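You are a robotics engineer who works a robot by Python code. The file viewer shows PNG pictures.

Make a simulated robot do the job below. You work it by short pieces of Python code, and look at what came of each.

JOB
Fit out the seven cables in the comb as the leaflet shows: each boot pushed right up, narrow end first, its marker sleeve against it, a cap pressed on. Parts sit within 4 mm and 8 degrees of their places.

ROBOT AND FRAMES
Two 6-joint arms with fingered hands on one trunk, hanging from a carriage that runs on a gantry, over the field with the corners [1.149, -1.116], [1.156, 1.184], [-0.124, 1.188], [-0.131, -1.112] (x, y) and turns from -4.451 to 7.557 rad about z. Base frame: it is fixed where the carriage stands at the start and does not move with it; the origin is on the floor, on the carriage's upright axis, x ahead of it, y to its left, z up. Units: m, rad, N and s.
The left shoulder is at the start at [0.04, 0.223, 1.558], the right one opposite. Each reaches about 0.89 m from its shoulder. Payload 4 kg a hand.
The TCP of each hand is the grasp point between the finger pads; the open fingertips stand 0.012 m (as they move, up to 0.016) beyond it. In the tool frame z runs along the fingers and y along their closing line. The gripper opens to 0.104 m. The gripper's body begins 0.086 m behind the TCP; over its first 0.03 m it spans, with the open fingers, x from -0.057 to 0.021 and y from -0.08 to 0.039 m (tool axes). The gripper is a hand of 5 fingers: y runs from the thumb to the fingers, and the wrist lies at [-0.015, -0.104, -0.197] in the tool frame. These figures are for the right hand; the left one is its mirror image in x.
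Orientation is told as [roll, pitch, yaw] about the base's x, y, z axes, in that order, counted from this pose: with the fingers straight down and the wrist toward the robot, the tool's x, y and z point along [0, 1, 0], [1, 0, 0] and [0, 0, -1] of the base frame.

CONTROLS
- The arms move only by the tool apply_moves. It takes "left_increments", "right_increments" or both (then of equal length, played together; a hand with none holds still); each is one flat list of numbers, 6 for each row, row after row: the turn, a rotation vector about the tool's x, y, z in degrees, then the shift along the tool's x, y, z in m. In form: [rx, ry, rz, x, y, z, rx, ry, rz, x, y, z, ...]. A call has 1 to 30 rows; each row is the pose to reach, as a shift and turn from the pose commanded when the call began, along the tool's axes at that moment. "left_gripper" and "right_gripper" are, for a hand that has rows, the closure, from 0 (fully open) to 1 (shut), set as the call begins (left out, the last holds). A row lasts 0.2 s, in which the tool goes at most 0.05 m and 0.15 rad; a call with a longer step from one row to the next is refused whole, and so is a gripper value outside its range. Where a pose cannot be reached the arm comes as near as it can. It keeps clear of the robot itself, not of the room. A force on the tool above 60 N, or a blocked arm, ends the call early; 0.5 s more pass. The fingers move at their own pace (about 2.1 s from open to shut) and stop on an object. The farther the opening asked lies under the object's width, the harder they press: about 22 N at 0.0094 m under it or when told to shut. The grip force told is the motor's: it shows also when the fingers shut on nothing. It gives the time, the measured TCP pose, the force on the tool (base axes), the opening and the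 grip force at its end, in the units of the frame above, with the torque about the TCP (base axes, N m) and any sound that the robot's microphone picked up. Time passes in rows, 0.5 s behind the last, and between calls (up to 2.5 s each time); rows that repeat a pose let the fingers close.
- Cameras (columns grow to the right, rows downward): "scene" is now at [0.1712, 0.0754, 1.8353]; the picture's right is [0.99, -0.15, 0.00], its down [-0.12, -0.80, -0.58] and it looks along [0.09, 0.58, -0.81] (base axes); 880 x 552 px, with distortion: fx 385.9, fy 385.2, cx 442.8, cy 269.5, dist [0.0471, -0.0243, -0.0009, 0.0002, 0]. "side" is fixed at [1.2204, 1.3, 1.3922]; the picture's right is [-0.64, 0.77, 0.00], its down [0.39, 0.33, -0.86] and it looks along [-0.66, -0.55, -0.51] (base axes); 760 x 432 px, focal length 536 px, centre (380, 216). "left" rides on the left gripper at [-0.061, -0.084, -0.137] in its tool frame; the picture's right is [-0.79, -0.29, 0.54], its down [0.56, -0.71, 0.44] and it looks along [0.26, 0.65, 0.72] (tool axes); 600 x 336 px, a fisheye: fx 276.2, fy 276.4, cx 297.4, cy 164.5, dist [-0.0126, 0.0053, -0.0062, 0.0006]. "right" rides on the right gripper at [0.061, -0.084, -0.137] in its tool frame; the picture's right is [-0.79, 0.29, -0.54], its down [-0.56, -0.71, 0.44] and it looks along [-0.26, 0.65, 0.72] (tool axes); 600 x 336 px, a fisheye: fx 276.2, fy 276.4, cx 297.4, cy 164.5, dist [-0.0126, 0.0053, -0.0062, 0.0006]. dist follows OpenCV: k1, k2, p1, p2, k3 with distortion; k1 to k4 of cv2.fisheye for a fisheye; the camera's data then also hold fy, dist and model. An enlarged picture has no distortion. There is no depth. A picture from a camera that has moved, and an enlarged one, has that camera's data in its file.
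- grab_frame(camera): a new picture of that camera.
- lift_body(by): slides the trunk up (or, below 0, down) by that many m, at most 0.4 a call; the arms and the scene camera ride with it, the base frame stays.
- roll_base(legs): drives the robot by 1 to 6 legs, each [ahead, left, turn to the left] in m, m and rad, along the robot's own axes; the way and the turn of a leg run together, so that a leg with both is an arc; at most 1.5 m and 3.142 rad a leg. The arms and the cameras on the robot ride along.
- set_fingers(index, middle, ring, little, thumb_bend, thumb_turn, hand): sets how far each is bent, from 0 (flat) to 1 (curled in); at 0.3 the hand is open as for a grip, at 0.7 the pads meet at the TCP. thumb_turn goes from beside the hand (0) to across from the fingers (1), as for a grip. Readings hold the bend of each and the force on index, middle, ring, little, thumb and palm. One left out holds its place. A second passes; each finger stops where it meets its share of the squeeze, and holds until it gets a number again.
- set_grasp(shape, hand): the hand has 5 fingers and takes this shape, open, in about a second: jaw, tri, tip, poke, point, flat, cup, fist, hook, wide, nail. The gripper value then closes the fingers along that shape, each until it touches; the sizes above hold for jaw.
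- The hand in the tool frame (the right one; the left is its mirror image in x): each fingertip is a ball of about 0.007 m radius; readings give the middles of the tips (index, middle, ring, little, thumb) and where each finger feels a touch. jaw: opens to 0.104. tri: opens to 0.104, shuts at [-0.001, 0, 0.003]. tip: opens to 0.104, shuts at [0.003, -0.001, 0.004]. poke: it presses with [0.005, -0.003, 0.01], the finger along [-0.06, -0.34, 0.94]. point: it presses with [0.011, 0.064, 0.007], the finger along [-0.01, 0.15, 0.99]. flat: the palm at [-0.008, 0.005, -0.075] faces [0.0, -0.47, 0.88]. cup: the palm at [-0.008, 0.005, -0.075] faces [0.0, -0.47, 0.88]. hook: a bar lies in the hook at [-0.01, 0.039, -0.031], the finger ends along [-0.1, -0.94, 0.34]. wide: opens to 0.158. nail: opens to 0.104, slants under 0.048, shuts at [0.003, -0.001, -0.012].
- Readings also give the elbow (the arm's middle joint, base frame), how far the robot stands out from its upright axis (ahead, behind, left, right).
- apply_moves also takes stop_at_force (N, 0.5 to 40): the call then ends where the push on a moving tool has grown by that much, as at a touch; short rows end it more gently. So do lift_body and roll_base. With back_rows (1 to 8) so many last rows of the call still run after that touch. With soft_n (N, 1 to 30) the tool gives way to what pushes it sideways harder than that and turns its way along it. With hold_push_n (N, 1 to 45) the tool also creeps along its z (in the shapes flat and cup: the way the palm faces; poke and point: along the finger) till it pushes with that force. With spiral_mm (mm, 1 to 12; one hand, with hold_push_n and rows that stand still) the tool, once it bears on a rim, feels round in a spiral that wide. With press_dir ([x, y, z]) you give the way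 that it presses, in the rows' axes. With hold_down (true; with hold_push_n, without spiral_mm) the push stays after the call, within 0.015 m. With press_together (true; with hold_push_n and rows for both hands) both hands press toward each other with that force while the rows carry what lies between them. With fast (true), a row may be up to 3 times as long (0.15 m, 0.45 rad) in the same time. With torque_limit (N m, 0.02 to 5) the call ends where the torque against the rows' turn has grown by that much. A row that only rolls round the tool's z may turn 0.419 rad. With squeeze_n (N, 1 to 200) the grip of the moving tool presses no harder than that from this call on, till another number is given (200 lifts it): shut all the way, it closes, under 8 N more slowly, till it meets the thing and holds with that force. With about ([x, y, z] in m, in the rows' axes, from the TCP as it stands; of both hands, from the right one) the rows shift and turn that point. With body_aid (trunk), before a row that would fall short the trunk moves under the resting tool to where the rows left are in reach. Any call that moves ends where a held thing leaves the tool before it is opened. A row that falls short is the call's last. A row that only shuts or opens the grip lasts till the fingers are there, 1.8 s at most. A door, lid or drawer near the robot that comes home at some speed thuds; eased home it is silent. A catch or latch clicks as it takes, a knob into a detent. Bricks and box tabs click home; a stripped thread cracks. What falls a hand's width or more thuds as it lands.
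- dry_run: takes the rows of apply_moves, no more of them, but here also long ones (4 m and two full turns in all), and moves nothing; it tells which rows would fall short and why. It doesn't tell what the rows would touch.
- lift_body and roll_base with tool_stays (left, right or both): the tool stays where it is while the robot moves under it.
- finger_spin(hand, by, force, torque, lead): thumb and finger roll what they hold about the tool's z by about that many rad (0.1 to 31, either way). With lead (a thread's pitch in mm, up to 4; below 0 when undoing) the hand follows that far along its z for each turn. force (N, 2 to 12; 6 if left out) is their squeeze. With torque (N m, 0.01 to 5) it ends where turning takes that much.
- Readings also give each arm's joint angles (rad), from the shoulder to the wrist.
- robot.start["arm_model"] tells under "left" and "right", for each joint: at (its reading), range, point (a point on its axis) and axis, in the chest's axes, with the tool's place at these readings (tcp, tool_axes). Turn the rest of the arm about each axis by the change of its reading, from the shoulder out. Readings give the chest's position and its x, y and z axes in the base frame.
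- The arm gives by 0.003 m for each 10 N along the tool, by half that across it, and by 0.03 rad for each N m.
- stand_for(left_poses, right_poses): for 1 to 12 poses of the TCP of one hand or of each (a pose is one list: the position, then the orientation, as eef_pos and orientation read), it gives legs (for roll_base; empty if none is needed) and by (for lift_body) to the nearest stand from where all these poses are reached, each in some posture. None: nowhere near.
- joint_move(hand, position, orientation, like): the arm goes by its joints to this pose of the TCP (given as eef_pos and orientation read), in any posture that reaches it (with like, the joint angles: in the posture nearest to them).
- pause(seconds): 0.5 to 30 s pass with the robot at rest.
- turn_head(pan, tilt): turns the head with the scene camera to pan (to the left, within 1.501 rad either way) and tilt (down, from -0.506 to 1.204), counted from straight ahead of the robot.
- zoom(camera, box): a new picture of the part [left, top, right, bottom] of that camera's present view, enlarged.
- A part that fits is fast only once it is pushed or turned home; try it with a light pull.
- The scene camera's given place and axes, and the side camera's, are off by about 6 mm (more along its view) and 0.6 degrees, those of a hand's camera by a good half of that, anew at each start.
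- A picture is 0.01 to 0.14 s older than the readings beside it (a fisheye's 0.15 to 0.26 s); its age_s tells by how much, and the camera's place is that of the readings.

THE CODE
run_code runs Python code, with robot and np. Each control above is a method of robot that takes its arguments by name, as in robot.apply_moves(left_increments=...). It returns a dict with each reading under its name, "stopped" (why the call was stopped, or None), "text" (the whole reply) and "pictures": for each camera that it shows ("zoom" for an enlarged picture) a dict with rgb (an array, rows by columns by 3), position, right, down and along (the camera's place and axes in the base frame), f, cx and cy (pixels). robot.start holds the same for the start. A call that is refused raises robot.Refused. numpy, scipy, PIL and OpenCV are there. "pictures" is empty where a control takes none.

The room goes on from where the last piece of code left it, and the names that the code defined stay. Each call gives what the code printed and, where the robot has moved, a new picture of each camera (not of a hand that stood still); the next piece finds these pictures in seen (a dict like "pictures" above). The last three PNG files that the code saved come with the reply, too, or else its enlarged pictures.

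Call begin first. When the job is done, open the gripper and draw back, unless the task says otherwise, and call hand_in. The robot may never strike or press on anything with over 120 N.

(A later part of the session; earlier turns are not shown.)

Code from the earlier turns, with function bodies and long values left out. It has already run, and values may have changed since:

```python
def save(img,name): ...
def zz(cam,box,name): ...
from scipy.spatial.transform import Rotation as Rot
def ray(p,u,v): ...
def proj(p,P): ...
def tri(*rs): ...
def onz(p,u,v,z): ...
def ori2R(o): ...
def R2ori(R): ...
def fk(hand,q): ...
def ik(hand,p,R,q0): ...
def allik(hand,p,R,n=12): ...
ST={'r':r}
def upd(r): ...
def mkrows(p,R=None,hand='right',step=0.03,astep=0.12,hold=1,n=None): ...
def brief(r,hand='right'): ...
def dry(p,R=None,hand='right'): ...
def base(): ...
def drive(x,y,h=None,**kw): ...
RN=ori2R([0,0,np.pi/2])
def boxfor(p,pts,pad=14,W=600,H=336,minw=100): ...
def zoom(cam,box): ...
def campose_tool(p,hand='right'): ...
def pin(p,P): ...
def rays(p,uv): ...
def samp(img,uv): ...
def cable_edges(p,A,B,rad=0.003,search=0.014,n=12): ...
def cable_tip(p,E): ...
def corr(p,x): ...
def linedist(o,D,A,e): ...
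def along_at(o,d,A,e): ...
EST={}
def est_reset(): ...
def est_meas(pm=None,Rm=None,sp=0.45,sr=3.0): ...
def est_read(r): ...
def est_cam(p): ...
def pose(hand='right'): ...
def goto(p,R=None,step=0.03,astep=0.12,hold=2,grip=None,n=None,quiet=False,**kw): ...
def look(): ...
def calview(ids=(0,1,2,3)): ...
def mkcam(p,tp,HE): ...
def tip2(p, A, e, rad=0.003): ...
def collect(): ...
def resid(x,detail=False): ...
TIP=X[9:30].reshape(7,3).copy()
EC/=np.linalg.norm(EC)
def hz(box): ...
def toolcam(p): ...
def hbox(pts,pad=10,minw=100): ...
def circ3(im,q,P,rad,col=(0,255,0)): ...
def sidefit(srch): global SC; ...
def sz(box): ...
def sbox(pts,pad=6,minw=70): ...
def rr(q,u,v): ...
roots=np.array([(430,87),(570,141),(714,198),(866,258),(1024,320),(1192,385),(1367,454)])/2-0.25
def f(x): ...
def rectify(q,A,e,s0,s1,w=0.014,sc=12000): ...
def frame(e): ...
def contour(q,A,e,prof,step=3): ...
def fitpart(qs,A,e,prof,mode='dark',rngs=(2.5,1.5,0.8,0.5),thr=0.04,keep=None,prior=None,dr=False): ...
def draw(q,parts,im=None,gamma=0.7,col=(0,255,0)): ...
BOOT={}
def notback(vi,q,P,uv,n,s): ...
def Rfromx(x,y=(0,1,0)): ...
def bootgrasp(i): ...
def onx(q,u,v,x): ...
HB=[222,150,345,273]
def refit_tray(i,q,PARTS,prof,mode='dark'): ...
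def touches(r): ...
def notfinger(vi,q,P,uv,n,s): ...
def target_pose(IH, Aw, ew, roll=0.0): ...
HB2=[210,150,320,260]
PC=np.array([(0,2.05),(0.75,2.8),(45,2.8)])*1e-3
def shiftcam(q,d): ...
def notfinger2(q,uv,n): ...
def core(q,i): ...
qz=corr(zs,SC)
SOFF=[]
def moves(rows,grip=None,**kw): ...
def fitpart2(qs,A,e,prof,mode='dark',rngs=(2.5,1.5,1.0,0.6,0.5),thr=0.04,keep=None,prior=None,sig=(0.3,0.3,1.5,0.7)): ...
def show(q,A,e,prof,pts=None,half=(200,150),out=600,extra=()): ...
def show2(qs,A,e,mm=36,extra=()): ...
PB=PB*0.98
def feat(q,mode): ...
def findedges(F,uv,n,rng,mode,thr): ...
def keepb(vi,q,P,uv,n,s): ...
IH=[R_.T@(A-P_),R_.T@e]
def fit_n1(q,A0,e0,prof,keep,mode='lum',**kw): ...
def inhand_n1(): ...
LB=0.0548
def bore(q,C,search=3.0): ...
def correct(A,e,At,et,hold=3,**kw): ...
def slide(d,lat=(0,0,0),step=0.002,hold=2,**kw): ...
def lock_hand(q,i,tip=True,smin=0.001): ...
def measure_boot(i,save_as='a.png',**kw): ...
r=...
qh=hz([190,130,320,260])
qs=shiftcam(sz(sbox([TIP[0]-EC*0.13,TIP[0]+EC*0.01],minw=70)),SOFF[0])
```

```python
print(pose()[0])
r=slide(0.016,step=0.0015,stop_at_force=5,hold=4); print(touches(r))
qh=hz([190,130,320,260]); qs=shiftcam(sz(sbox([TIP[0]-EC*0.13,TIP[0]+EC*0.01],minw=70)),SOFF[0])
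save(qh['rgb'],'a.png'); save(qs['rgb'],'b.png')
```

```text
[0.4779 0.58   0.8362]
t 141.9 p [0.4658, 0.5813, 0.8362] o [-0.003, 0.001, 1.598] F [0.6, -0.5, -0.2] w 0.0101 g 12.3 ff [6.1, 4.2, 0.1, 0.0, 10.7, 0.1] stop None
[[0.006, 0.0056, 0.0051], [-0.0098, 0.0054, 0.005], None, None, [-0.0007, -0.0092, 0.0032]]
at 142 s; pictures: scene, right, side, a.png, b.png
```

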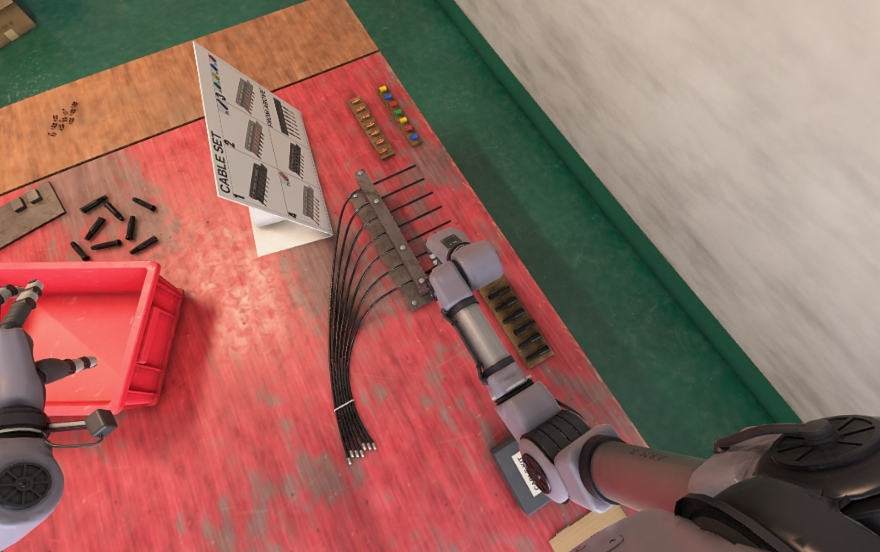

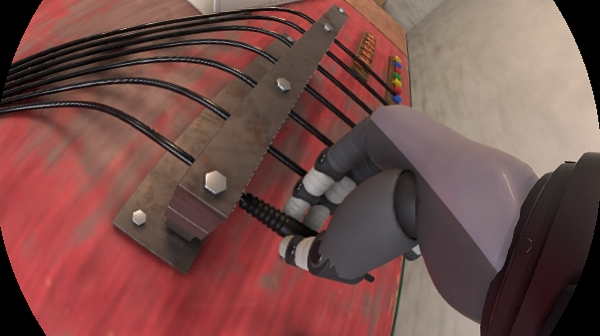

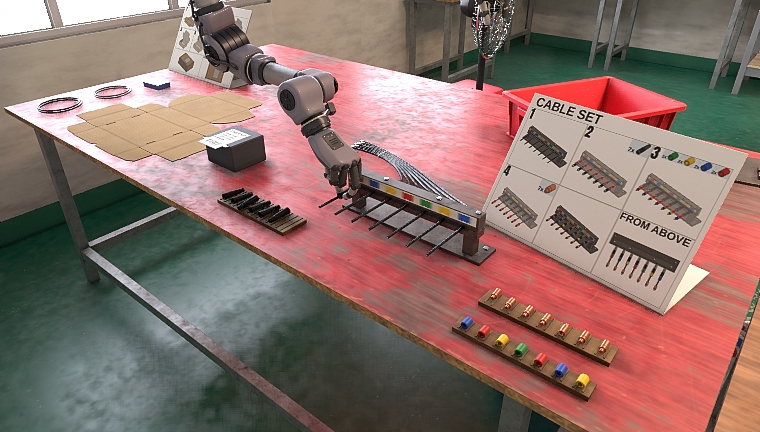

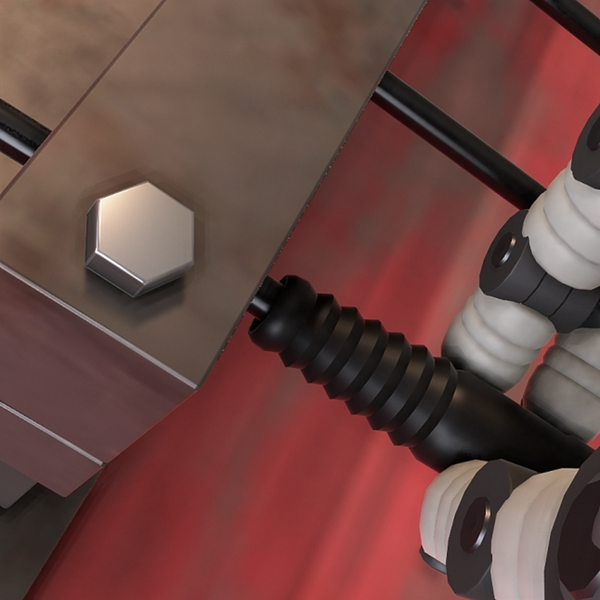

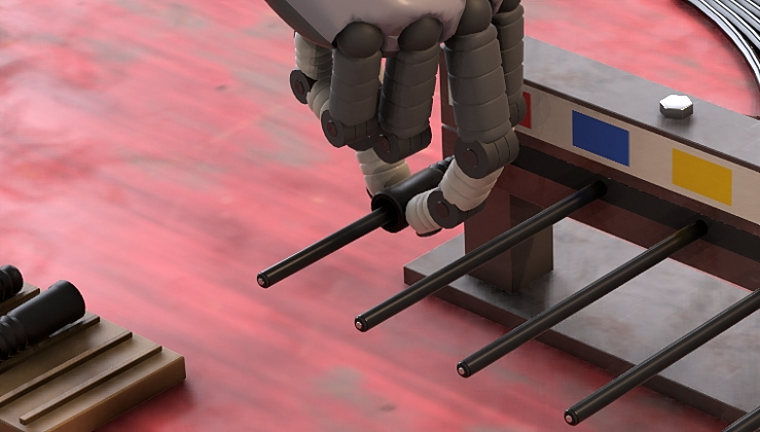

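```python
print(r['text']); print(pose()[0]); dry(pose()[0]-EC*0.01)
```

```text
time_s: 141.9
left_eef_pos: [-0.0801, 0.6345, 1.1494]
left_orientation: [0.0, -0.702, 1.558]
left_ft_force: [0.5, -0.3, 0.6]
left_moment: [-0.02, -0.01, 0.01]
left_gripper_width: 0.1035
left_grip_force: 0.2
left_shape: jaw
left_bend: [0.3, 0.3, 0.3, 0.3, 0.3, 0.98]
left_finger forces: [0.0, 0.0, 0.0, 0.0, 0.0, 0.0]
left_fingertips: [[-0.0106, 0.057, 0.0035], [0.0094, 0.059, 0.0033], [0.031, 0.0589, -0.0001], [0.0556, 0.0542, -0.0181], [0.0003, -0.0592, 0.0017]]
left_joint angles: [-1.0, 2.171, 0.0, 1.962, -0.735, -1.038, 2.768]
left_elbow: [-0.2313, 0.3079, 1.4885]
right_eef_pos: [0.4658, 0.5813, 0.8362]
right_orientation: [-0.003, 0.001, 1.598]
right_ft_force: [0.6, -0.5, -0.2]
right_moment: [-0.01, -0.02, 0.02]
right_gripper_width: 0.0101
right_grip_force: 12.3
right_shape: tri
right_bend: [0.67, 0.67, 1.0, 1.0, 0.65, 1.0]
right_finger forces: [6.1, 4.2, 0.1, 0.0, 10.7, 0.1]
right_fingertips: [[0.0059, 0.0105, 0.004], [-0.0097, 0.0107, 0.0038], [-0.0268, -0.0042, -0.0656], [-0.0427, -0.008, -0.0702], [-0.0008, -0.0143, 0.0028]]
right_touch: [[0.006, 0.0056, 0.0051], [-0.0098, 0.0054, 0.005], -, -, [-0.0007, -0.0092, 0.0032]]
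right_joint angles: [0.066, -0.197, 0.0, 1.47, -0.182, -0.895, -0.031]
right_elbow: [0.4263, 0.1678, 1.0732]
right hand out of reach, approached as far as the arm can: row 11 (row 11: the arm would meet the robot's body; short by 0.004 m and 0.0 rad)
right joints allow a turn about the tool's z of: [0.0, -2.094]
trunk travel left (down, up): [-0.582, 0.218]
robot x, y, heading: [0.2736, 0.0784, 1.555]
stands out: [0.607, 0.094, 0.585, 0.288]
chest position: [0.2707, 0.0782, 1.4088]
chest axes: [[0.017, 0.9999, 0.0], [-0.9999, 0.017, 0.0], [0.0, 0.0, 1.0]]
head pan, tilt: [-0.499, 1.201]
[0.4658 0.5808 0.8357]
right hand would fall short: row 1 (row 1: the arm would meet the robot's body; short by 0.01 m and 0.0 rad; the last pose is in reach with the trunk moved by 0.05 m; with body_aid the robot looks for a place from which the rows are in reach)
right fingertips at the last pose, as now bent (base frame): [[0.45, 0.591, 0.832], [0.466, 0.591, 0.832], [0.482, 0.577, 0.902], [0.498, 0.574, 0.907], [0.456, 0.566, 0.833]]
at 142 s; pictures: scene, side
```

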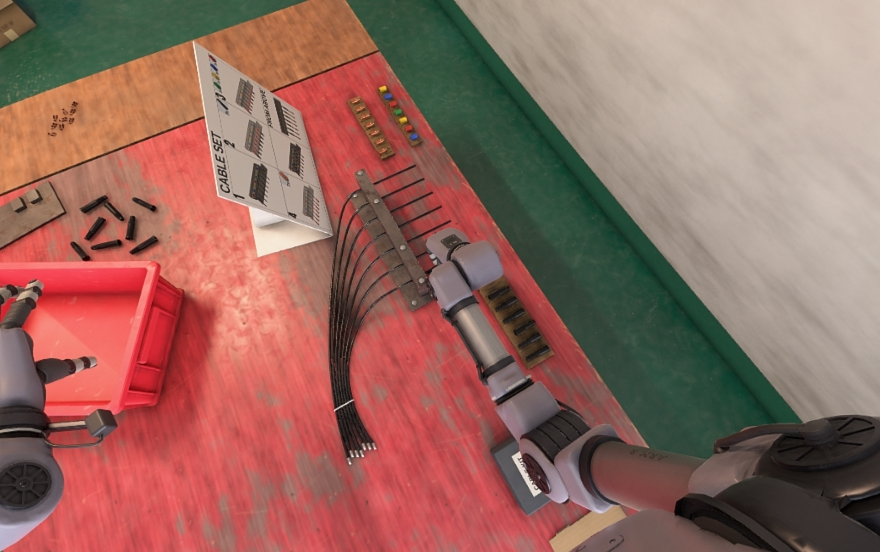

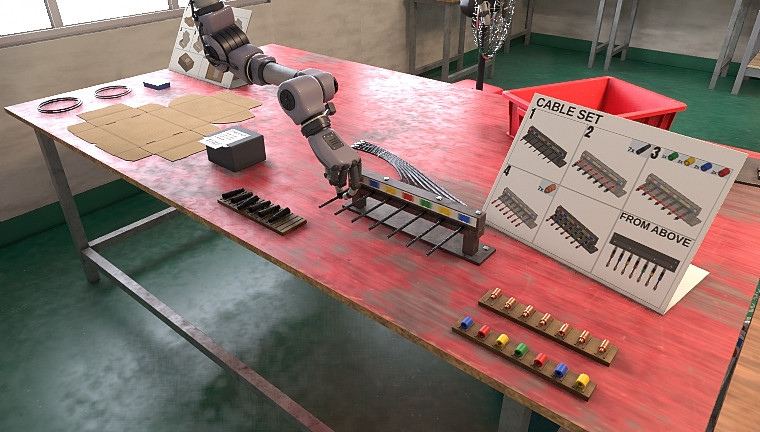

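```python
def moves(rows,grip=None,**kw):
    rows=np.array(rows,float).reshape(-1,6); kw['right_increments']=rows.ravel().tolist()
    if grip is not None: kw['right_gripper']=float(grip)
    r=upd(robot.apply_moves(**kw)); last=rows[-1]
    r['short']='out of reach' in r['text']
    if r['short']: print('!!SHORT',[l for l in r['text'].split('\n') if 'out of reach' in l])
    for l in r['text'].split('\n'):
        if any(w in l.lower() for w in ('sound','click','thud','heard','crack')): print('!!SOUND',l)
    if r['stopped'] or r['short'] or 'hold_push_n' in kw or 'soft_n' in kw:
        EST['p']=np.array(r['right_eef_pos'],float); EST['vp']=0.6**2; EST['lastp']=list(r['right_eef_pos'])
        if np.abs(rows[:,:3]).max()>1 or 'soft_n' in kw: EST['vr']=100.
    else:
        EST['p']=EST['p']+EST['R']@last[3:]; EST['R']=EST['R']@Rot.from_rotvec(np.radians(last[:3])).as_matrix()
        dist=np.linalg.norm(last[3:]); ang=np.radians(np.linalg.norm(last[:3]))
        EST['vp']+=0.1**2+(4*dist)**2+(0.7*ang)**2; EST['vr']+=0.15**2+(5*dist)**2+(3*ang)**2
    est_read(r); return r
def est_meas(pm=None,Rm=None,sp=0.65,sr=3.0):
    if Rm is not None:
        k=EST['vr']/(EST['vr']+sr**2); w=Rot.from_matrix(Rm@EST['R'].T).as_rotvec()
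        if np.linalg.norm(w)>0.018: k=1; EST['vr']=sr**2
        else: EST['vr']*=1-k
        EST['R']=Rot.from_rotvec(w*k).as_matrix()@EST['R']
    if pm is not None:
        k=EST['vp']/(EST['vp']+sp**2); d=np.array(pm)-EST['p']
        if np.linalg.norm(d)>0.0033: k=1; EST['vp']=sp**2
        else: EST['vp']*=1-k
        EST['p']=EST['p']+k*d
_drive=drive
def drive(x,y,h=None,**kw):
    r=_drive(x,y,h,**kw); est_reset(); EST['vp']=0.65**2; return r
r=moves([[0]*6]*4,grip=0.77); brief(r)
r=goto(pose()[0]+[0.002,0,0.06],step=0.01,hold=1)
r=goto([0.55,0.55,0.90],RN,hold=1)
r=drive(0.19,0.08,np.pi/2)
qs=shiftcam(sz(sbox([TIP[0]-EC*0.13,TIP[0]+EC*0.01],minw=70)),SOFF[0]); save(draw(qs,[(TIP[0],-EC,PC)]),'b.png')
```

```text
t 143.9 p [0.4659, 0.5812, 0.8362] o [-0.003, 0.001, 1.6] F [0.07, 0.04, 0.06] w 0.0238 g 0.1 ff [0.0, 0.0, 0.0, 0.1, 0.1, 0.0] stop None
!!SHORT ["right hand out of reach, approached as far as the arm can: row 1 (row 1: the arm would meet the robot's body; short by 0.008 m and 0.0 rad)"]
t 144.4 p [0.4663, 0.5806, 0.8379] o [-0.003, 0.001, 1.6] F [-0.3, -1.2, 0.6] w 0.0238 g 0.1 ff [0.1, 0.0, 0.0, 0.1, 0.0, 0.1] stop None
t 145.8 p [0.5496, 0.5483, 0.8991] o [-0.004, -0.004, 1.575] F [-1.0, -1.2, 0.3] w 0.0238 g 0.0 ff [0.1, 0.0, 0.1, 0.1, 0.1, 0.0] stop None
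base [0.1876, 0.0807, 1.571] stop None
at 147 s; pictures: scene, right, left, side, b.png
```

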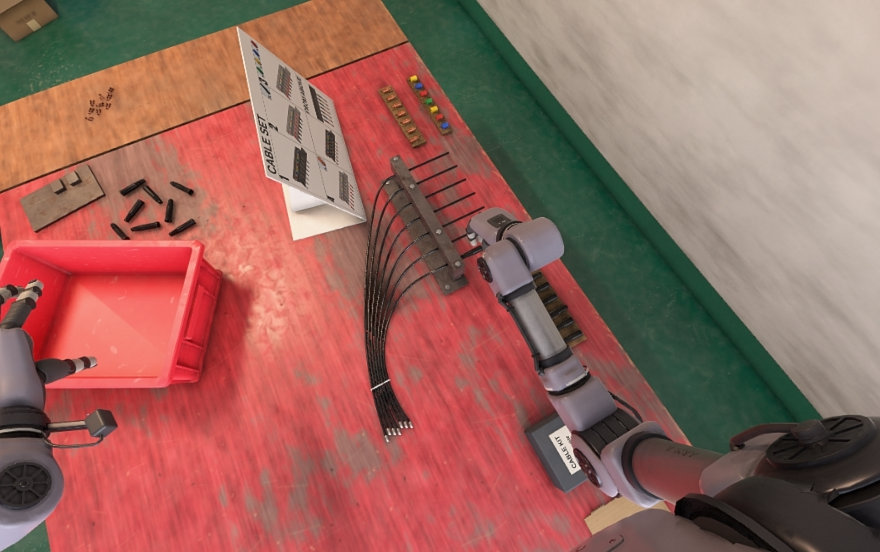

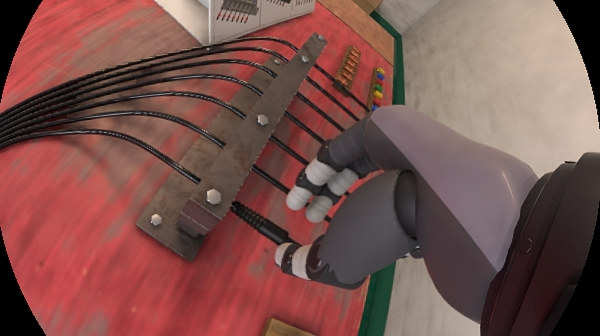

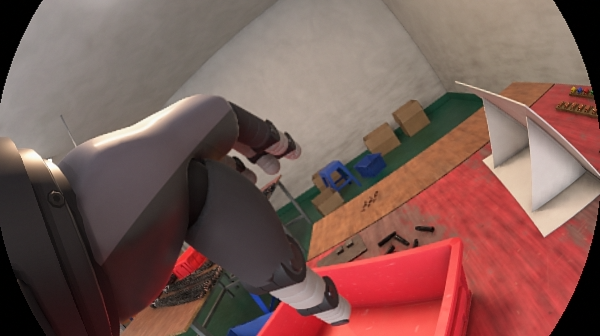

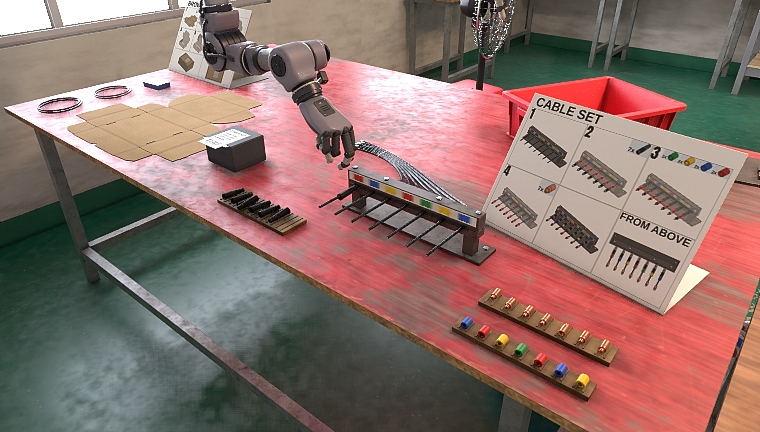

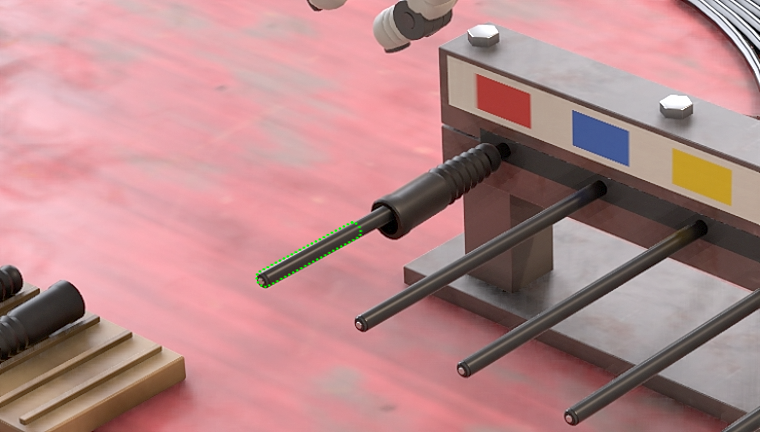

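```python
class Halt(Exception): pass
def go(p,R=None,**kw):
    r=goto(p,R,**kw)
    if r['stopped'] or r['short']: raise Halt('move ended early')
    return r
T0=TIP[0]
A,e,info=fitpart2([qs],T0-EC*0.115+[0,0,-0.001],EC+[0,0,-0.03],PB,mode='lum',keep=lambda vi,q,P,uv,n,s:notfinger2(q,uv,n)|(s>0.02),prior=lambda A,e:np.r_[(A-(T0-EC*0.115))/[0.01,0.0003,0.002],(e-EC)/[1,0.005,0.05]])
print((A-T0)*1e3,e,info)
C=A+e*0.039; C[1]=(T0-EC*0.08)[1]
go([C[0],C[1]+0.001,0.875],RN,hold=2); look()
go([C[0],C[1]+0.001,C[2]+0.0040],RN,step=0.006,hold=2,stop_at_force=6)
r=moves([[0]*6]*7,grip=1.0,squeeze_n=10); brief(r); print(touches(r))
r=slide(0.009,lat=(0,0,0.001),step=0.0012,stop_at_force=5,hold=4)
qh=hz([190,130,320,260]); save(qh['rgb'],'a.png')
```

```text
[-114.9949    0.561    -0.3211] [ 0.9989 -0.0043 -0.0468] {'n': [250], 'med': [0.066], 'nu': [[-0.36, 0.61, 0.0, 0.18]], 'sd': [0.37, 0.3, 0.24, 4.93, 3.87]}
t 148.1 p [0.4683, 0.5789, 0.8747] o [-0.002, 0.003, 1.572] F [0.14, 0.63, -0.33] w 0.0238 g 0.0 ff [0.1, 0.0, 0.0, 0.0, 0.0, 0.0] stop None
t 150.3 p [0.4689, 0.5802, 0.8325] o [-0.004, 0.001, 1.572] F [-0.11, -0.25, 0.48] w 0.0238 g 0.0 ff [0.0, 0.0, 0.0, 0.0, 0.0, 0.0] stop None
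t 152.5 p [0.4689, 0.5797, 0.8325] o [-0.004, 0.001, 1.572] F [0.03, -0.41, 0.08] w 0.0101 g 9.7 ff [4.4, 4.5, 0.0, 0.0, 9.9, 0.0] stop None
[[0.0055, 0.0066, 0.0044], [-0.0095, 0.0065, 0.0048], None, None, [-0.0004, -0.008, 0.0026]]
t 155.1 p [0.4603, 0.5796, 0.8331] o [-0.001, -0.005, 1.571] F [3.81, -0.43, 0.24] w 0.01 g 9.7 ff [4.6, 4.6, 0.0, 0.0, 9.8, 0.0] stop None
at 155 s; pictures: scene, right, side, a.png
```

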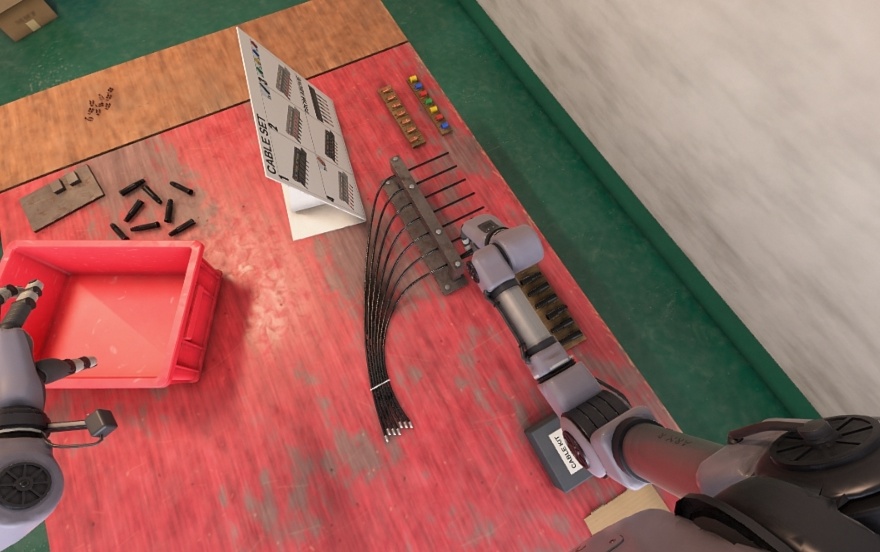

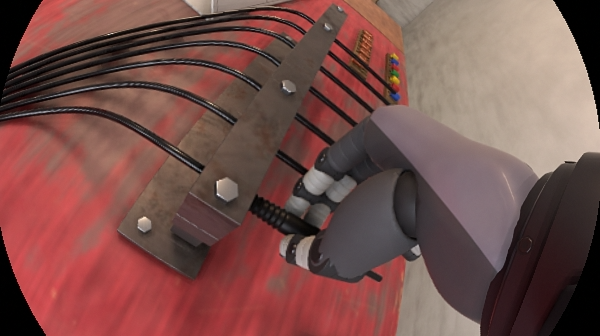

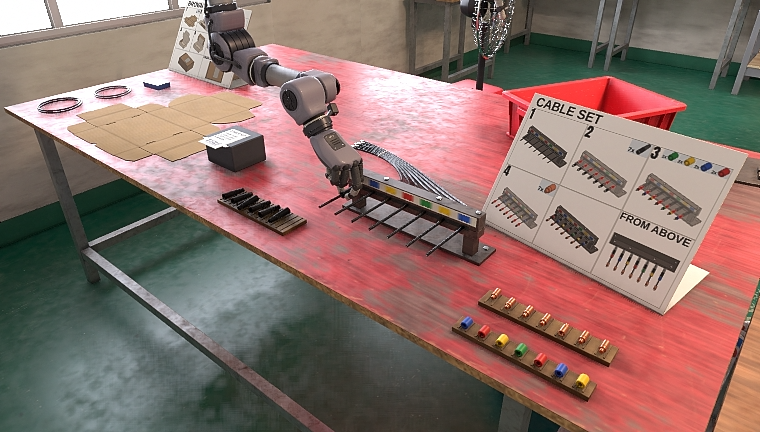

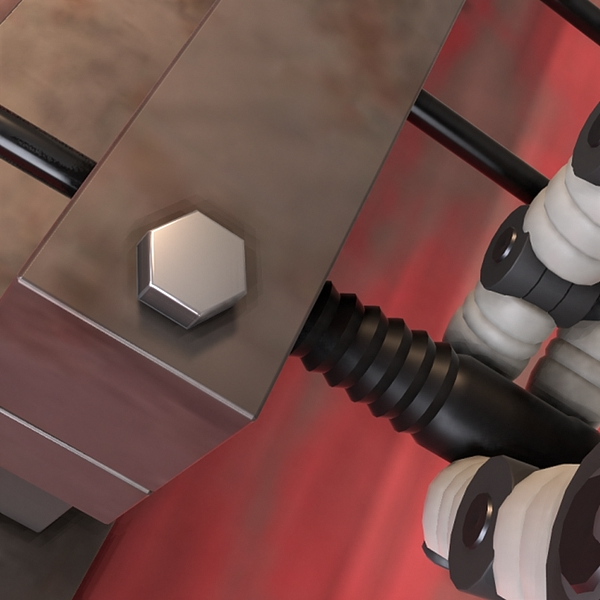

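```python
def release(grip=0.77,up=0.055,back=0.0008):
    if back: goto(pose()[0]+EC*back+[0,0,-0.0004],hold=1,quiet=True)
    r=moves([[0]*6]*4,grip=grip)
    go(pose()[0]+[0,0,up],step=0.01,hold=1,quiet=True)
def boot_on(i,name=None):
    T=TIP[i]; qs=shiftcam(sz(sbox([T-EC*0.13,T+EC*0.01],minw=70)),SOFF[i])
    A,e,info=fitpart2([qs],T-EC*0.121+[0,0,-0.0005],EC+[0,0,-0.04],PB,mode='lum',keep=lambda vi,q,P,uv,n,s:notfinger2(q,uv,n)|(s>0.02),prior=lambda A,e:np.r_[(A-(T-EC*0.121))/[0.01,0.0003,0.002],(e-EC)/[1,0.005,0.05]])
    print('boot on',i,(A-T)*1e3,e,info['med'])
    if name: save(draw(qs,[(A,e,PB)]),name)
release(); boot_on(0,'a.png')
# can the arm take the reversed boot from some stand?
G5,RG5=bootgrasp(5); print(G5,R2ori(RG5))
for h in (np.pi,0.0,-np.pi/2):
  for bp in [(0.35,-0.3),(0.3,-0.35),(0.45,-0.3)]:
    Rb=Rot.from_euler('z',h).as_matrix()
    print(h,bp,[np.round(q_,2).tolist() for q_ in allik('right',np.array([bp[0],bp[1],0.7815-1.409]),Rb.T@RG5,n=6)])
```

```text
boot on 0 [-122.2577    0.5938   -0.0363] [ 0.9986 -0.0059 -0.0535] [0.052]
[0.5549 0.4667 0.7815] [-0.0798 -0.0002 -1.5738]
3.141592653589793 (0.35, -0.3) [[-0.02, 0.46, 0.0, 1.1, -1.96, 1.29, 1.08]]
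3.141592653589793 (0.3, -0.35) [[-0.16, 0.57, 0.0, 1.13, -1.8, 1.26, 0.99]]
3.141592653589793 (0.45, -0.3) [[0.34, 0.38, 0.0, 0.67, -2.08, 1.31, 0.96]]
0.0 (0.35, -0.3) [[-0.05, -0.17, 0.0, 1.3, -0.83, -1.41, 1.76]]
0.0 (0.3, -0.35) [[-0.19, -0.07, 0.0, 1.45, -0.72, -1.39, 1.72]]
0.0 (0.45, -0.3) [[0.27, -0.14, 0.0, 0.91, -0.79, -1.38, 1.83]]
-1.5707963267948966 (0.35, -0.3) [[-0.35, 0.04, 0.0, 1.68, -0.07, -0.69, 0.04]]
-1.5707963267948966 (0.3, -0.35) [[-0.49, 0.57, 0.0, 1.66, -2.79, 0.52, -2.98], [-0.49, 0.2, 0.0, 1.74, 0.03, -0.6, 0.11]]
-1.5707963267948966 (0.45, -0.3) [[-0.07, 0.03, 0.0, 1.44, -0.06, -0.73, 0.02]]
at 159 s; pictures: scene, right, side, a.png
```

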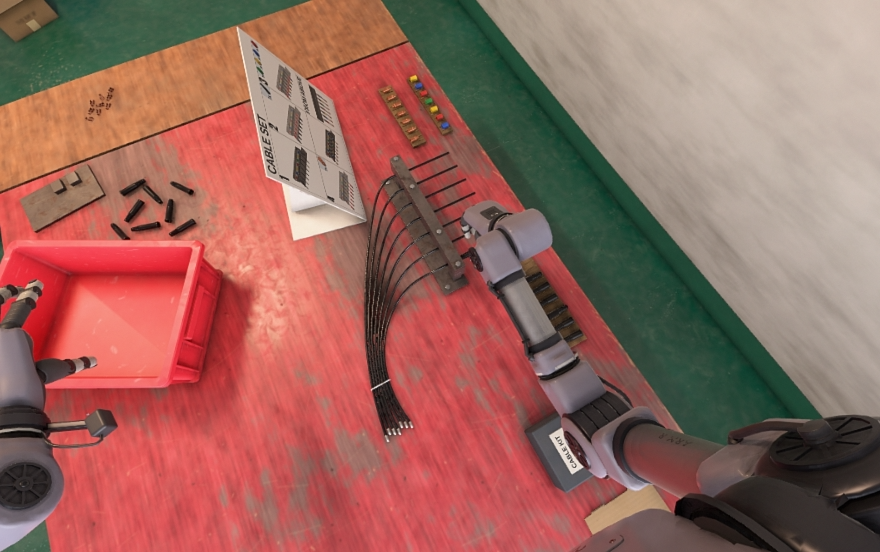

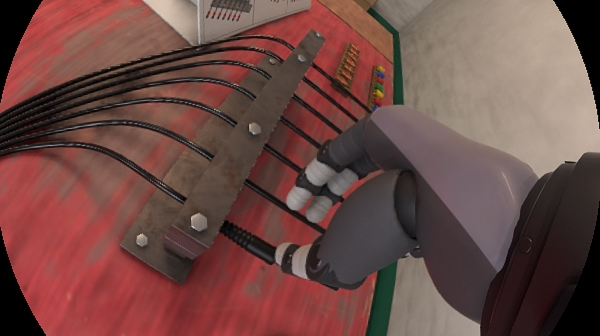

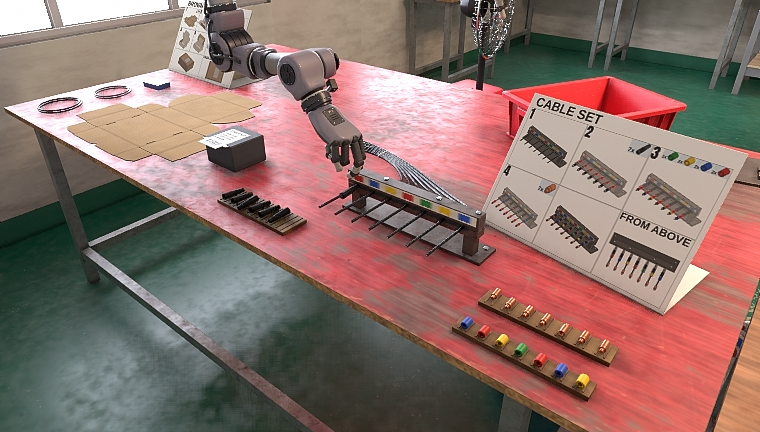

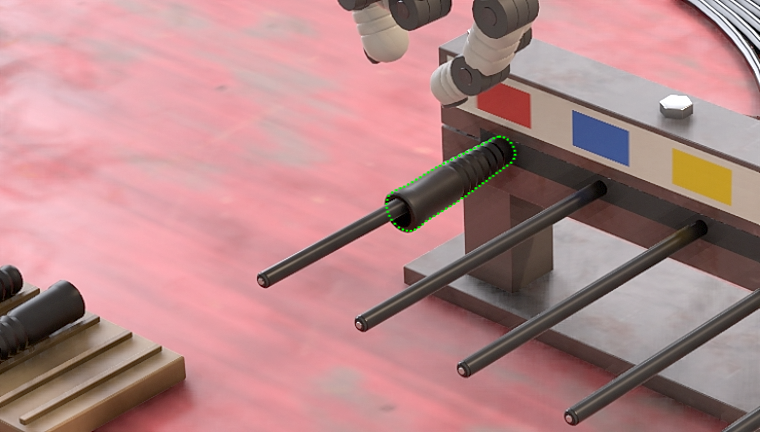

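```python
def to_reverse(target,h=-0.8,ahead=0.38,side=0.37):
    # hand high, turn in mid field, then go to the stand
    bx,by,bh=base(); go([bx+0.36,by+0.42,0.97],RN,hold=0,quiet=True)
    drive(0.42,0.50); drive(base()[0],base()[1],h)
    a=np.array([np.cos(h),np.sin(h)]); rt=np.array([np.sin(h),-np.cos(h)]); b=np.array(target[:2])-ahead*a-side*rt
    drive(b[0],min(b[1],1.17))
    go([target[0],target[1],0.90],ori2R([0,0,-np.pi/2]),hold=1)
def from_reverse(x,y):
    bx,by,bh=base(); a=np.array([np.cos(bh),np.sin(bh)]); rt=np.array([np.sin(bh),-np.cos(bh)]); p=np.array([bx,by])+0.42*a+0.36*rt
    go(pose()[0]*[1,1,0]+[0,0,0.90],hold=0,quiet=True)
    go([p[0],p[1],0.97],ori2R([0,0,bh]),hold=0,quiet=True)
    drive(0.42,0.50); drive(base()[0],base()[1],np.pi/2); drive(x,y)
to_reverse(G5)
print(ST['r']['right_joint angles'],ST['r']['stands out'])
def boot_tray(i):
    A,e=BOOT[i]; sg=np.sign(e[0]); c=A+e*0.039; c[2]=0.7785; e=np.array([sg,e[1],0.08]); e/=np.linalg.norm(e); return c-e*0.039,e
def grasp_pose(c,e,roll=0.0,yoff=0.0,zoff=0.0035,xoff=0.0):
    R=Rfromx(-e,(0,np.sign(e[0]),0))@Rot.from_rotvec([-roll,0,0]).as_matrix(); return c-R@np.array([xoff,yoff,zoff]),R
def hover_boot(i,roll,yoff,name='a.png',grip=0.82):
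    A0,e0=boot_tray(i); P,R=grasp_pose(A0+e0*0.039,e0,roll,yoff)
    go(P+[0,0,0.05],R,grip=grip,hold=2,quiet=True); look(); go(P+[0,0,0.024],R,hold=3,quiet=True)
    q=hz([215,170,325,280])
    A,e,info=fitpart([q],A0,e0,PB,rngs=(3,2.0,1.2,0.7,0.5),prior=lambda A,e:np.r_[(A+e*0.039-A0-e0*0.039)/[0.005,0.005,0.0001],(e-e0)/[.1,.1,.003]])
    print('tray fit shift',(A+e*0.039-A0-e0*0.039)*1e3,e,info['n'],info['med'])
    if name: save(draw(q,[(A,e,PB)]),name)
    return A,e
A,e=hover_boot(5,0.07,0.002); print(ST['r']['right_fingertips'])
```

```text
base [0.4198, 0.4971, 1.569] stop None
base [0.4213, 0.4972, -0.796] stop None
base [0.5524, 0.9985, -0.787] stop None
t 174.8 p [0.5548, 0.4667, 0.8996] o [-0.004, -0.002, -1.575] F [0.5, 0.0, -0.5] w 0.0231 g 0.0 ff [0.0, 0.0, 0.1, 0.0, 0.1, 0.0] stop None
[-0.251, 0.112, 0.0, 1.913, -0.38, -1.229, 0.887] [0.607, 0.094, 0.585, 0.433]
tray fit shift [-2.5558  1.0487 -0.0409] [-0.9965  0.0195  0.0809] [227] [0.141]
[[0.0069, 0.0165, 0.0043], [-0.0106, 0.0169, 0.0039], [-0.0259, -0.007, -0.0554], [-0.0419, -0.0101, -0.0623], [0.0003, -0.0171, 0.0032]]
at 177 s; pictures: scene, right, left, side, a.png
```

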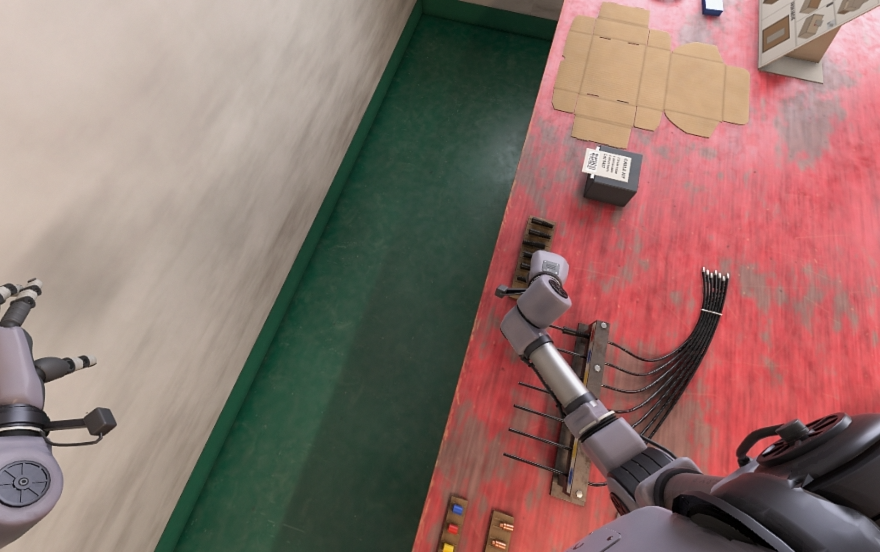

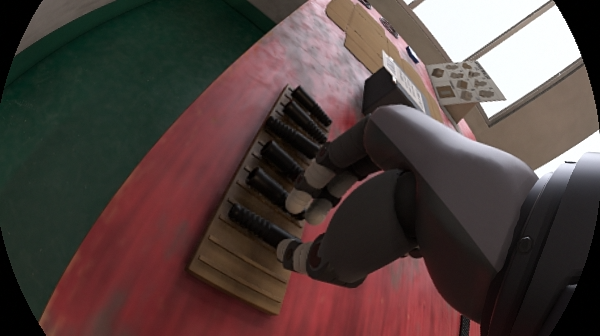

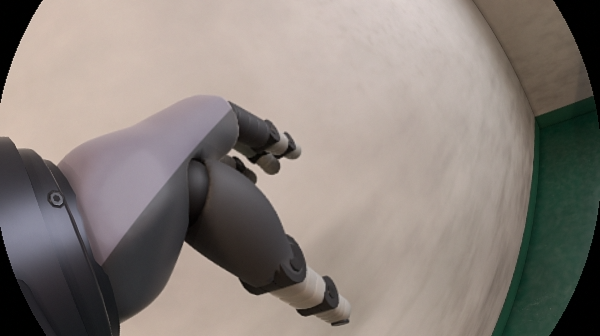

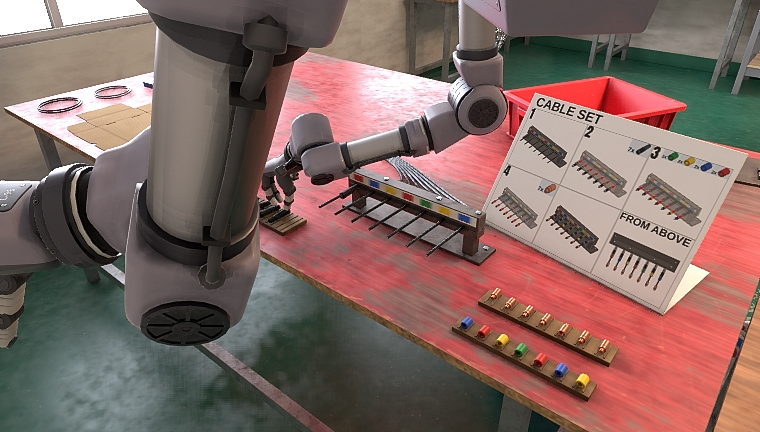

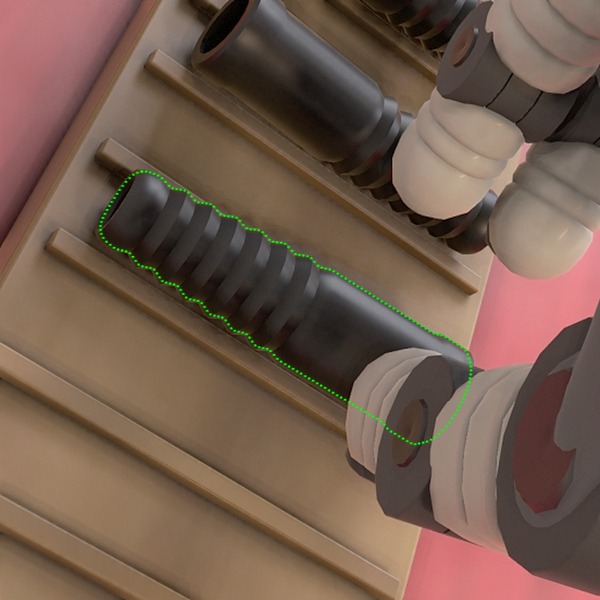

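```python
def take(c,e,roll,yoff,zoff=0.0035,squeeze=12,name='a.png',xoff=0.0,tol=0.0015):
    P,R=grasp_pose(c,e,roll,yoff,zoff,xoff)
    go(P+[0,0,0.018],R,hold=1,quiet=True)
    r=goto(P,R,step=0.003,hold=3,stop_at_force=5); print('   touches',touches(r))
    if r['short'] or (r['stopped'] and pose()[0][2]-P[2]>tol): raise Halt('descent stopped')
    q1=hz(HB)
    r=moves([[0]*6]*7,grip=1.0,squeeze_n=squeeze); brief(r); print('   ',[r['right_fingertips'][j] for j in (0,1,4)],touches(r))
    r=go(pose()[0]+[0,0,0.04],step=0.008,hold=3); q2=hz(HB)
    if name: save(np.hstack([q1['rgb'],q2['rgb']]),name)
    return r
r=take(A+e*0.039,e,0.07,0.002,zoff=0.0038)
```

```text
t 179.9 p [0.5516, 0.469, 0.7841] o [-0.078, -0.07, -1.585] F [-0.28, -0.26, 0.77] w 0.018 g 0.1 ff [0.1, 0.0, 0.0, 0.0, 1.4, 0.1] stop None
   touches [None, None, None, None, [0.0047, -0.0206, 0.01]]
t 182.0 p [0.5514, 0.4692, 0.7838] o [-0.079, -0.072, -1.585] F [0.3, -1.19, 1.98] w 0.0103 g 12.1 ff [6.7, 5.4, 0.0, 0.0, 10.1, 0.1] stop None
    [[0.007, 0.0127, 0.0038], [-0.0108, 0.0134, 0.0039], [0.0, -0.0122, 0.0038]] [[0.0072, 0.0093, 0.0042], [-0.0097, 0.0069, 0.004], None, None, [0.0, -0.0072, 0.0037]]
t 183.9 p [0.5517, 0.4715, 0.823] o [-0.079, -0.07, -1.585] F [-0.08, 0.02, 0.03] w 0.0103 g 12.1 ff [6.0, 5.0, 0.0, 0.0, 10.8, 0.0] stop None
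at 184 s; pictures: scene, right, side, a.png
```

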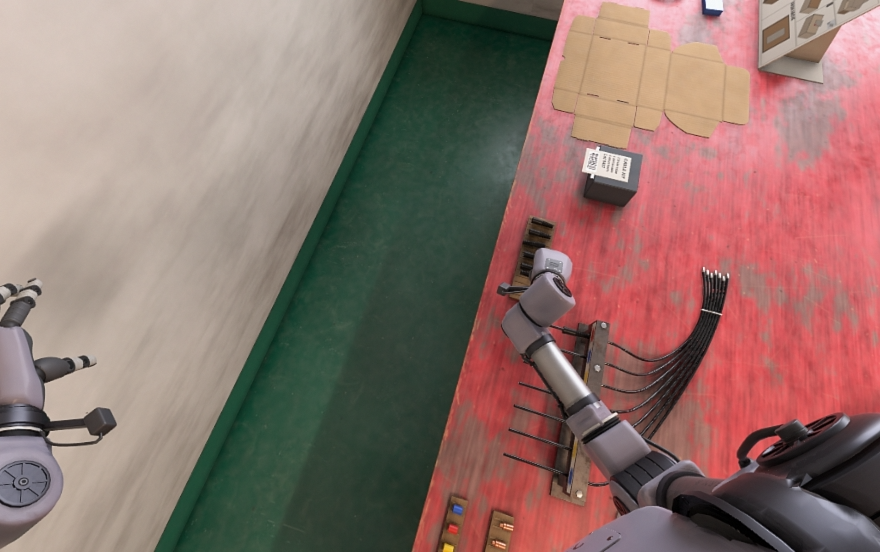

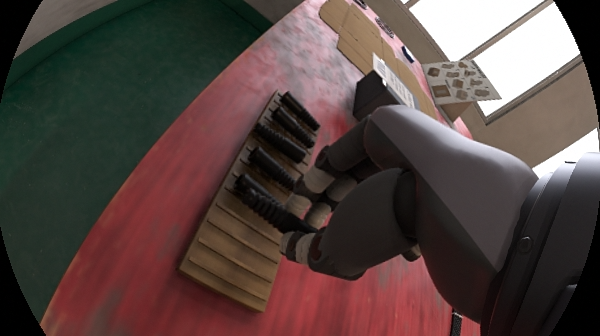

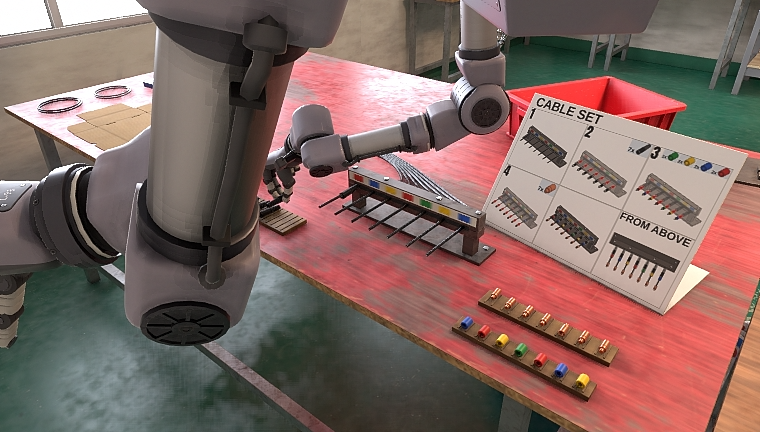

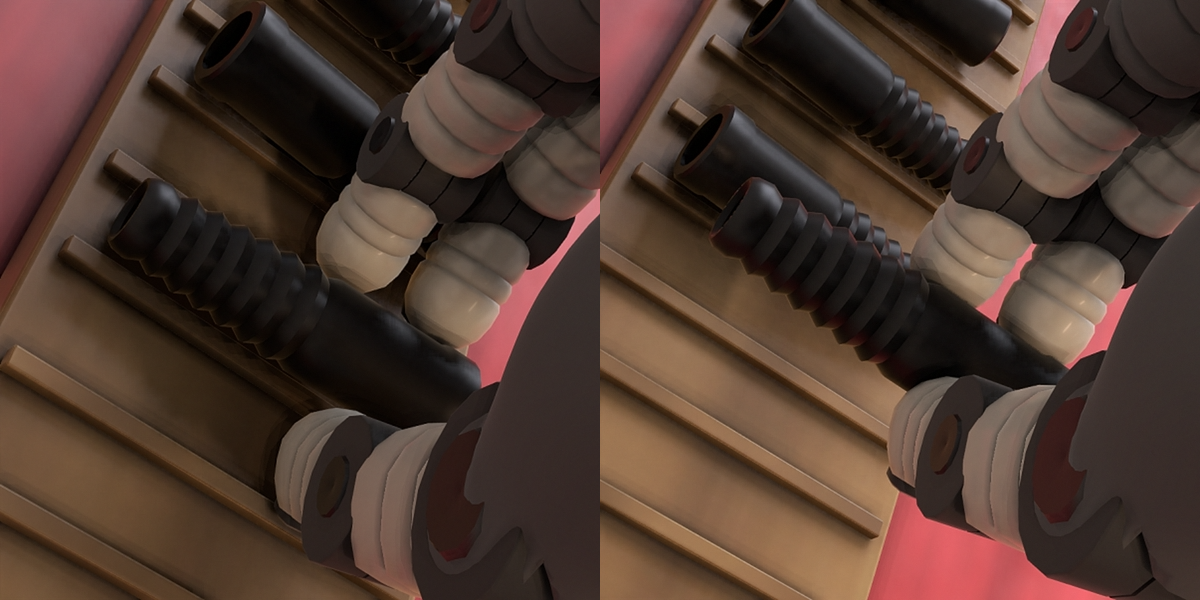

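```python
def inhand_boot(i,name='b.png'):
    global IH
    go([0.62,TIP[i][1]+0.03,0.86],ori2R([0,0,np.pi/2-0.3]),hold=0,quiet=True)
    go([0.615,TIP[i][1]+0.04,0.83],ori2R([0,0,np.pi/2-0.6]),hold=4,quiet=True); look()
    P_,R_=pose(); qh=hz(HB2); qs=sz(sbox([P_+R_@[0.045,0,0],P_-R_@[0.02,0,0]],minw=70))
    A0,e0=P_+R_@np.array([0.039,0.0,0.0035]),R_@np.array([-1,-0.02,0.0])
    A,e,info=fitpart2([qh,qs],A0,e0,PB,keep=keepb,mode='lum',thr=0.06,rngs=(4,2.5,1.5,1.0,0.6,0.5))
    IH=[R_.T@(A-P_),R_.T@e]; print('in hand',IH[0]*1e3,IH[1],info['n'],info['med'],info['nu'])
    if name: save(show2([qh,qs],A,e),name)
def align_boot(i,name='a.png'):
    P,R=target_pose(IH,TIP[i]+EC*0.006,EC)
    go(P+[0.02,0,0.001],R,hold=1,quiet=True); look(); go(P+[0,0,0.001],R,hold=4,quiet=True)
    for k in range(4):
        A,e=measure_boot(i,name); off=A-TIP[i]; off-=EC*(off@EC)
        if np.linalg.norm(off)<0.0005 and np.linalg.norm(e-EC)<0.012: return A,e
        r=correct(A,e,TIP[i]+EC*0.005,EC,quiet=True)
    return A,e
from_reverse(0.19,0.14)
inhand_boot(1)
A,e=align_boot(1)
```

```text
Traceback (most recent call last):
  File "code48", line 19, in <module>
    from_reverse(0.19,0.14)
    ~~~~~~~~~~~~^^^^^^^^^^^
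  File "code46", line 11, in from_reverse
    go(pose()[0]*[1,1,0]+[0,0,0.90],hold=0,quiet=True)
    ~~^^^^^^^^^^^^^^^^^^^^^^^^^^^^^^^^^^^^^^^^^^^^^^^^
  File "code44", line 5, in go
    if r['stopped'] or r['short']: raise Halt('move ended early')
                                   ^^^^^^^^^^^^^^^^^^^^^^^^^^^^^^
Halt: move ended early
at 185 s; pictures: scene, right, side
```

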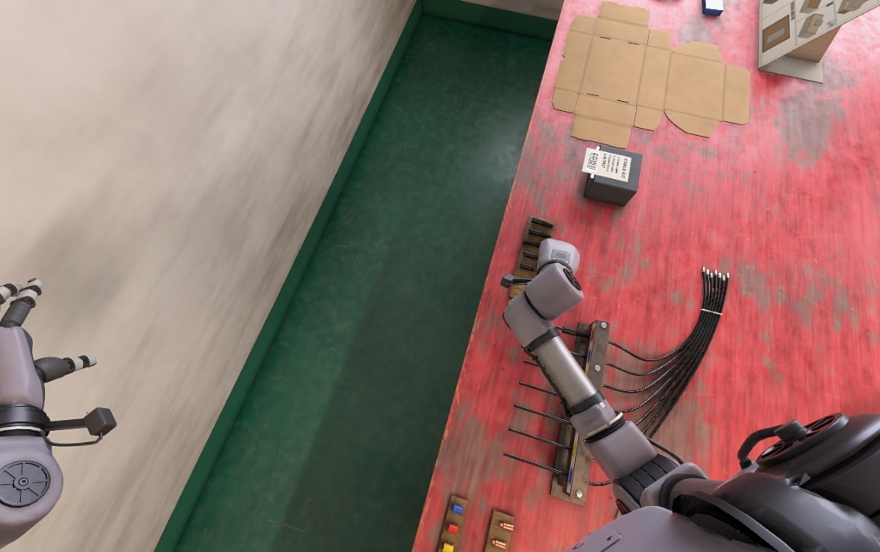

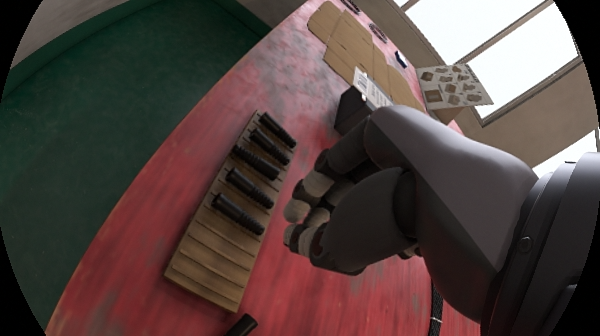

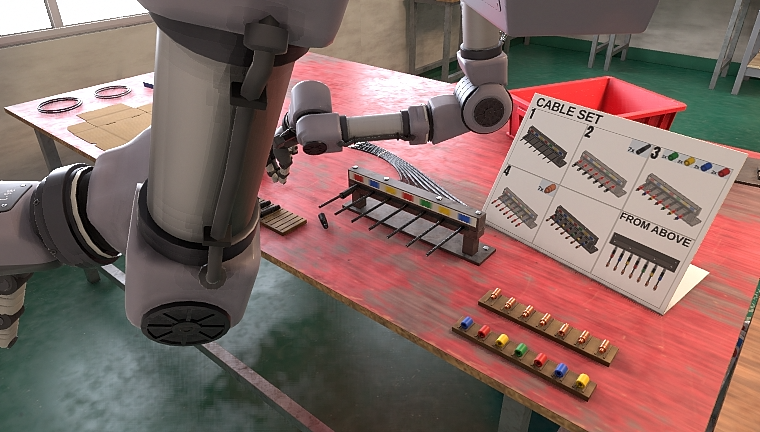

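```python
print(ST['r']['text'])
r=upd(robot.pause(seconds=1.0)); print(r['text'][-300:])
save(zoom('side',[260,170,400,270])['rgb'],'a.png')
```

```text
time_s: 185.0
left_eef_pos: [1.1962, 0.8622, 1.15]
left_orientation: [0.0, -0.701, -0.789]
left_ft_force: [0.2, 0.1, 0.4]
left_moment: [0.0, 0.0, 0.02]
left_gripper_width: 0.1035
left_grip_force: 0.0
left_shape: jaw
left_bend: [0.3, 0.3, 0.3, 0.3, 0.3, 0.98]
left_finger forces: [0.1, 0.0, 0.1, 0.0, 0.0, 0.1]
left_fingertips: [[-0.0106, 0.057, 0.0035], [0.0094, 0.059, 0.0033], [0.031, 0.0589, -0.0001], [0.0556, 0.0542, -0.0181], [0.0003, -0.0592, 0.0017]]
left_joint angles: [-1.0, 2.171, 0.0, 1.962, -0.735, -1.038, 2.768]
left_elbow: [1.0681, 1.2, 1.4868]
right_eef_pos: [0.5522, 0.4696, 0.8679]
right_orientation: [-0.079, -0.07, -1.585]
right_ft_force: [0.3, 0.1, 0.4]
right_moment: [-0.01, 0.01, 0.04]
right_gripper_width: 0.0
right_grip_force: 3.0
right_shape: tri
right_bend: [0.7, 0.7, 0.95, 0.97, 0.7, 1.0]
right_finger forces: [0.1, 0.0, 0.1, 0.0, 0.0, 0.1]
right_fingertips: [[0.0058, 0.0075, 0.0039], [-0.0098, 0.0055, 0.0038], [-0.0259, -0.0069, -0.0563], [-0.0419, -0.0093, -0.0623], [0.0003, -0.006, 0.0022]]
right_joint angles: [-0.253, 0.047, 0.0, 1.77, -0.571, -1.105, 0.946]
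right_elbow: [0.3715, 0.8396, 1.0659]
right joints allow a turn about the tool's z of: [1.571, -2.967]
trunk travel left (down, up): [-0.582, 0.218]
robot x, y, heading: [0.5525, 0.9989, -0.787]
stands out: [0.607, 0.094, 0.585, 0.424]
chest position: [0.5533, 0.9979, 1.4083]
chest axes: [[0.704, -0.7102, 0.0001], [0.7102, 0.704, 0.0], [0.0, 0.0001, 1.0]]
head pan, tilt: [-0.499, 1.201]
stopped in row 3 (right hand): the held thing left the tool; the commanded pose is now the measured one
715, 0.8396, 1.0659]
trunk travel left (down, up): [-0.582, 0.218]
robot x, y, heading: [0.5525, 0.9989, -0.787]
stands out: [0.607, 0.094, 0.585, 0.424]
chest position: [0.5533, 0.998, 1.4083]
chest axes: [[0.704, -0.7102, 0.0], [0.7102, 0.704, 0.0], [0.0, 0.0, 1.0]]
head pan, tilt: [-0.499, 1.201]
at 187 s; pictures: scene, side, a.png
```

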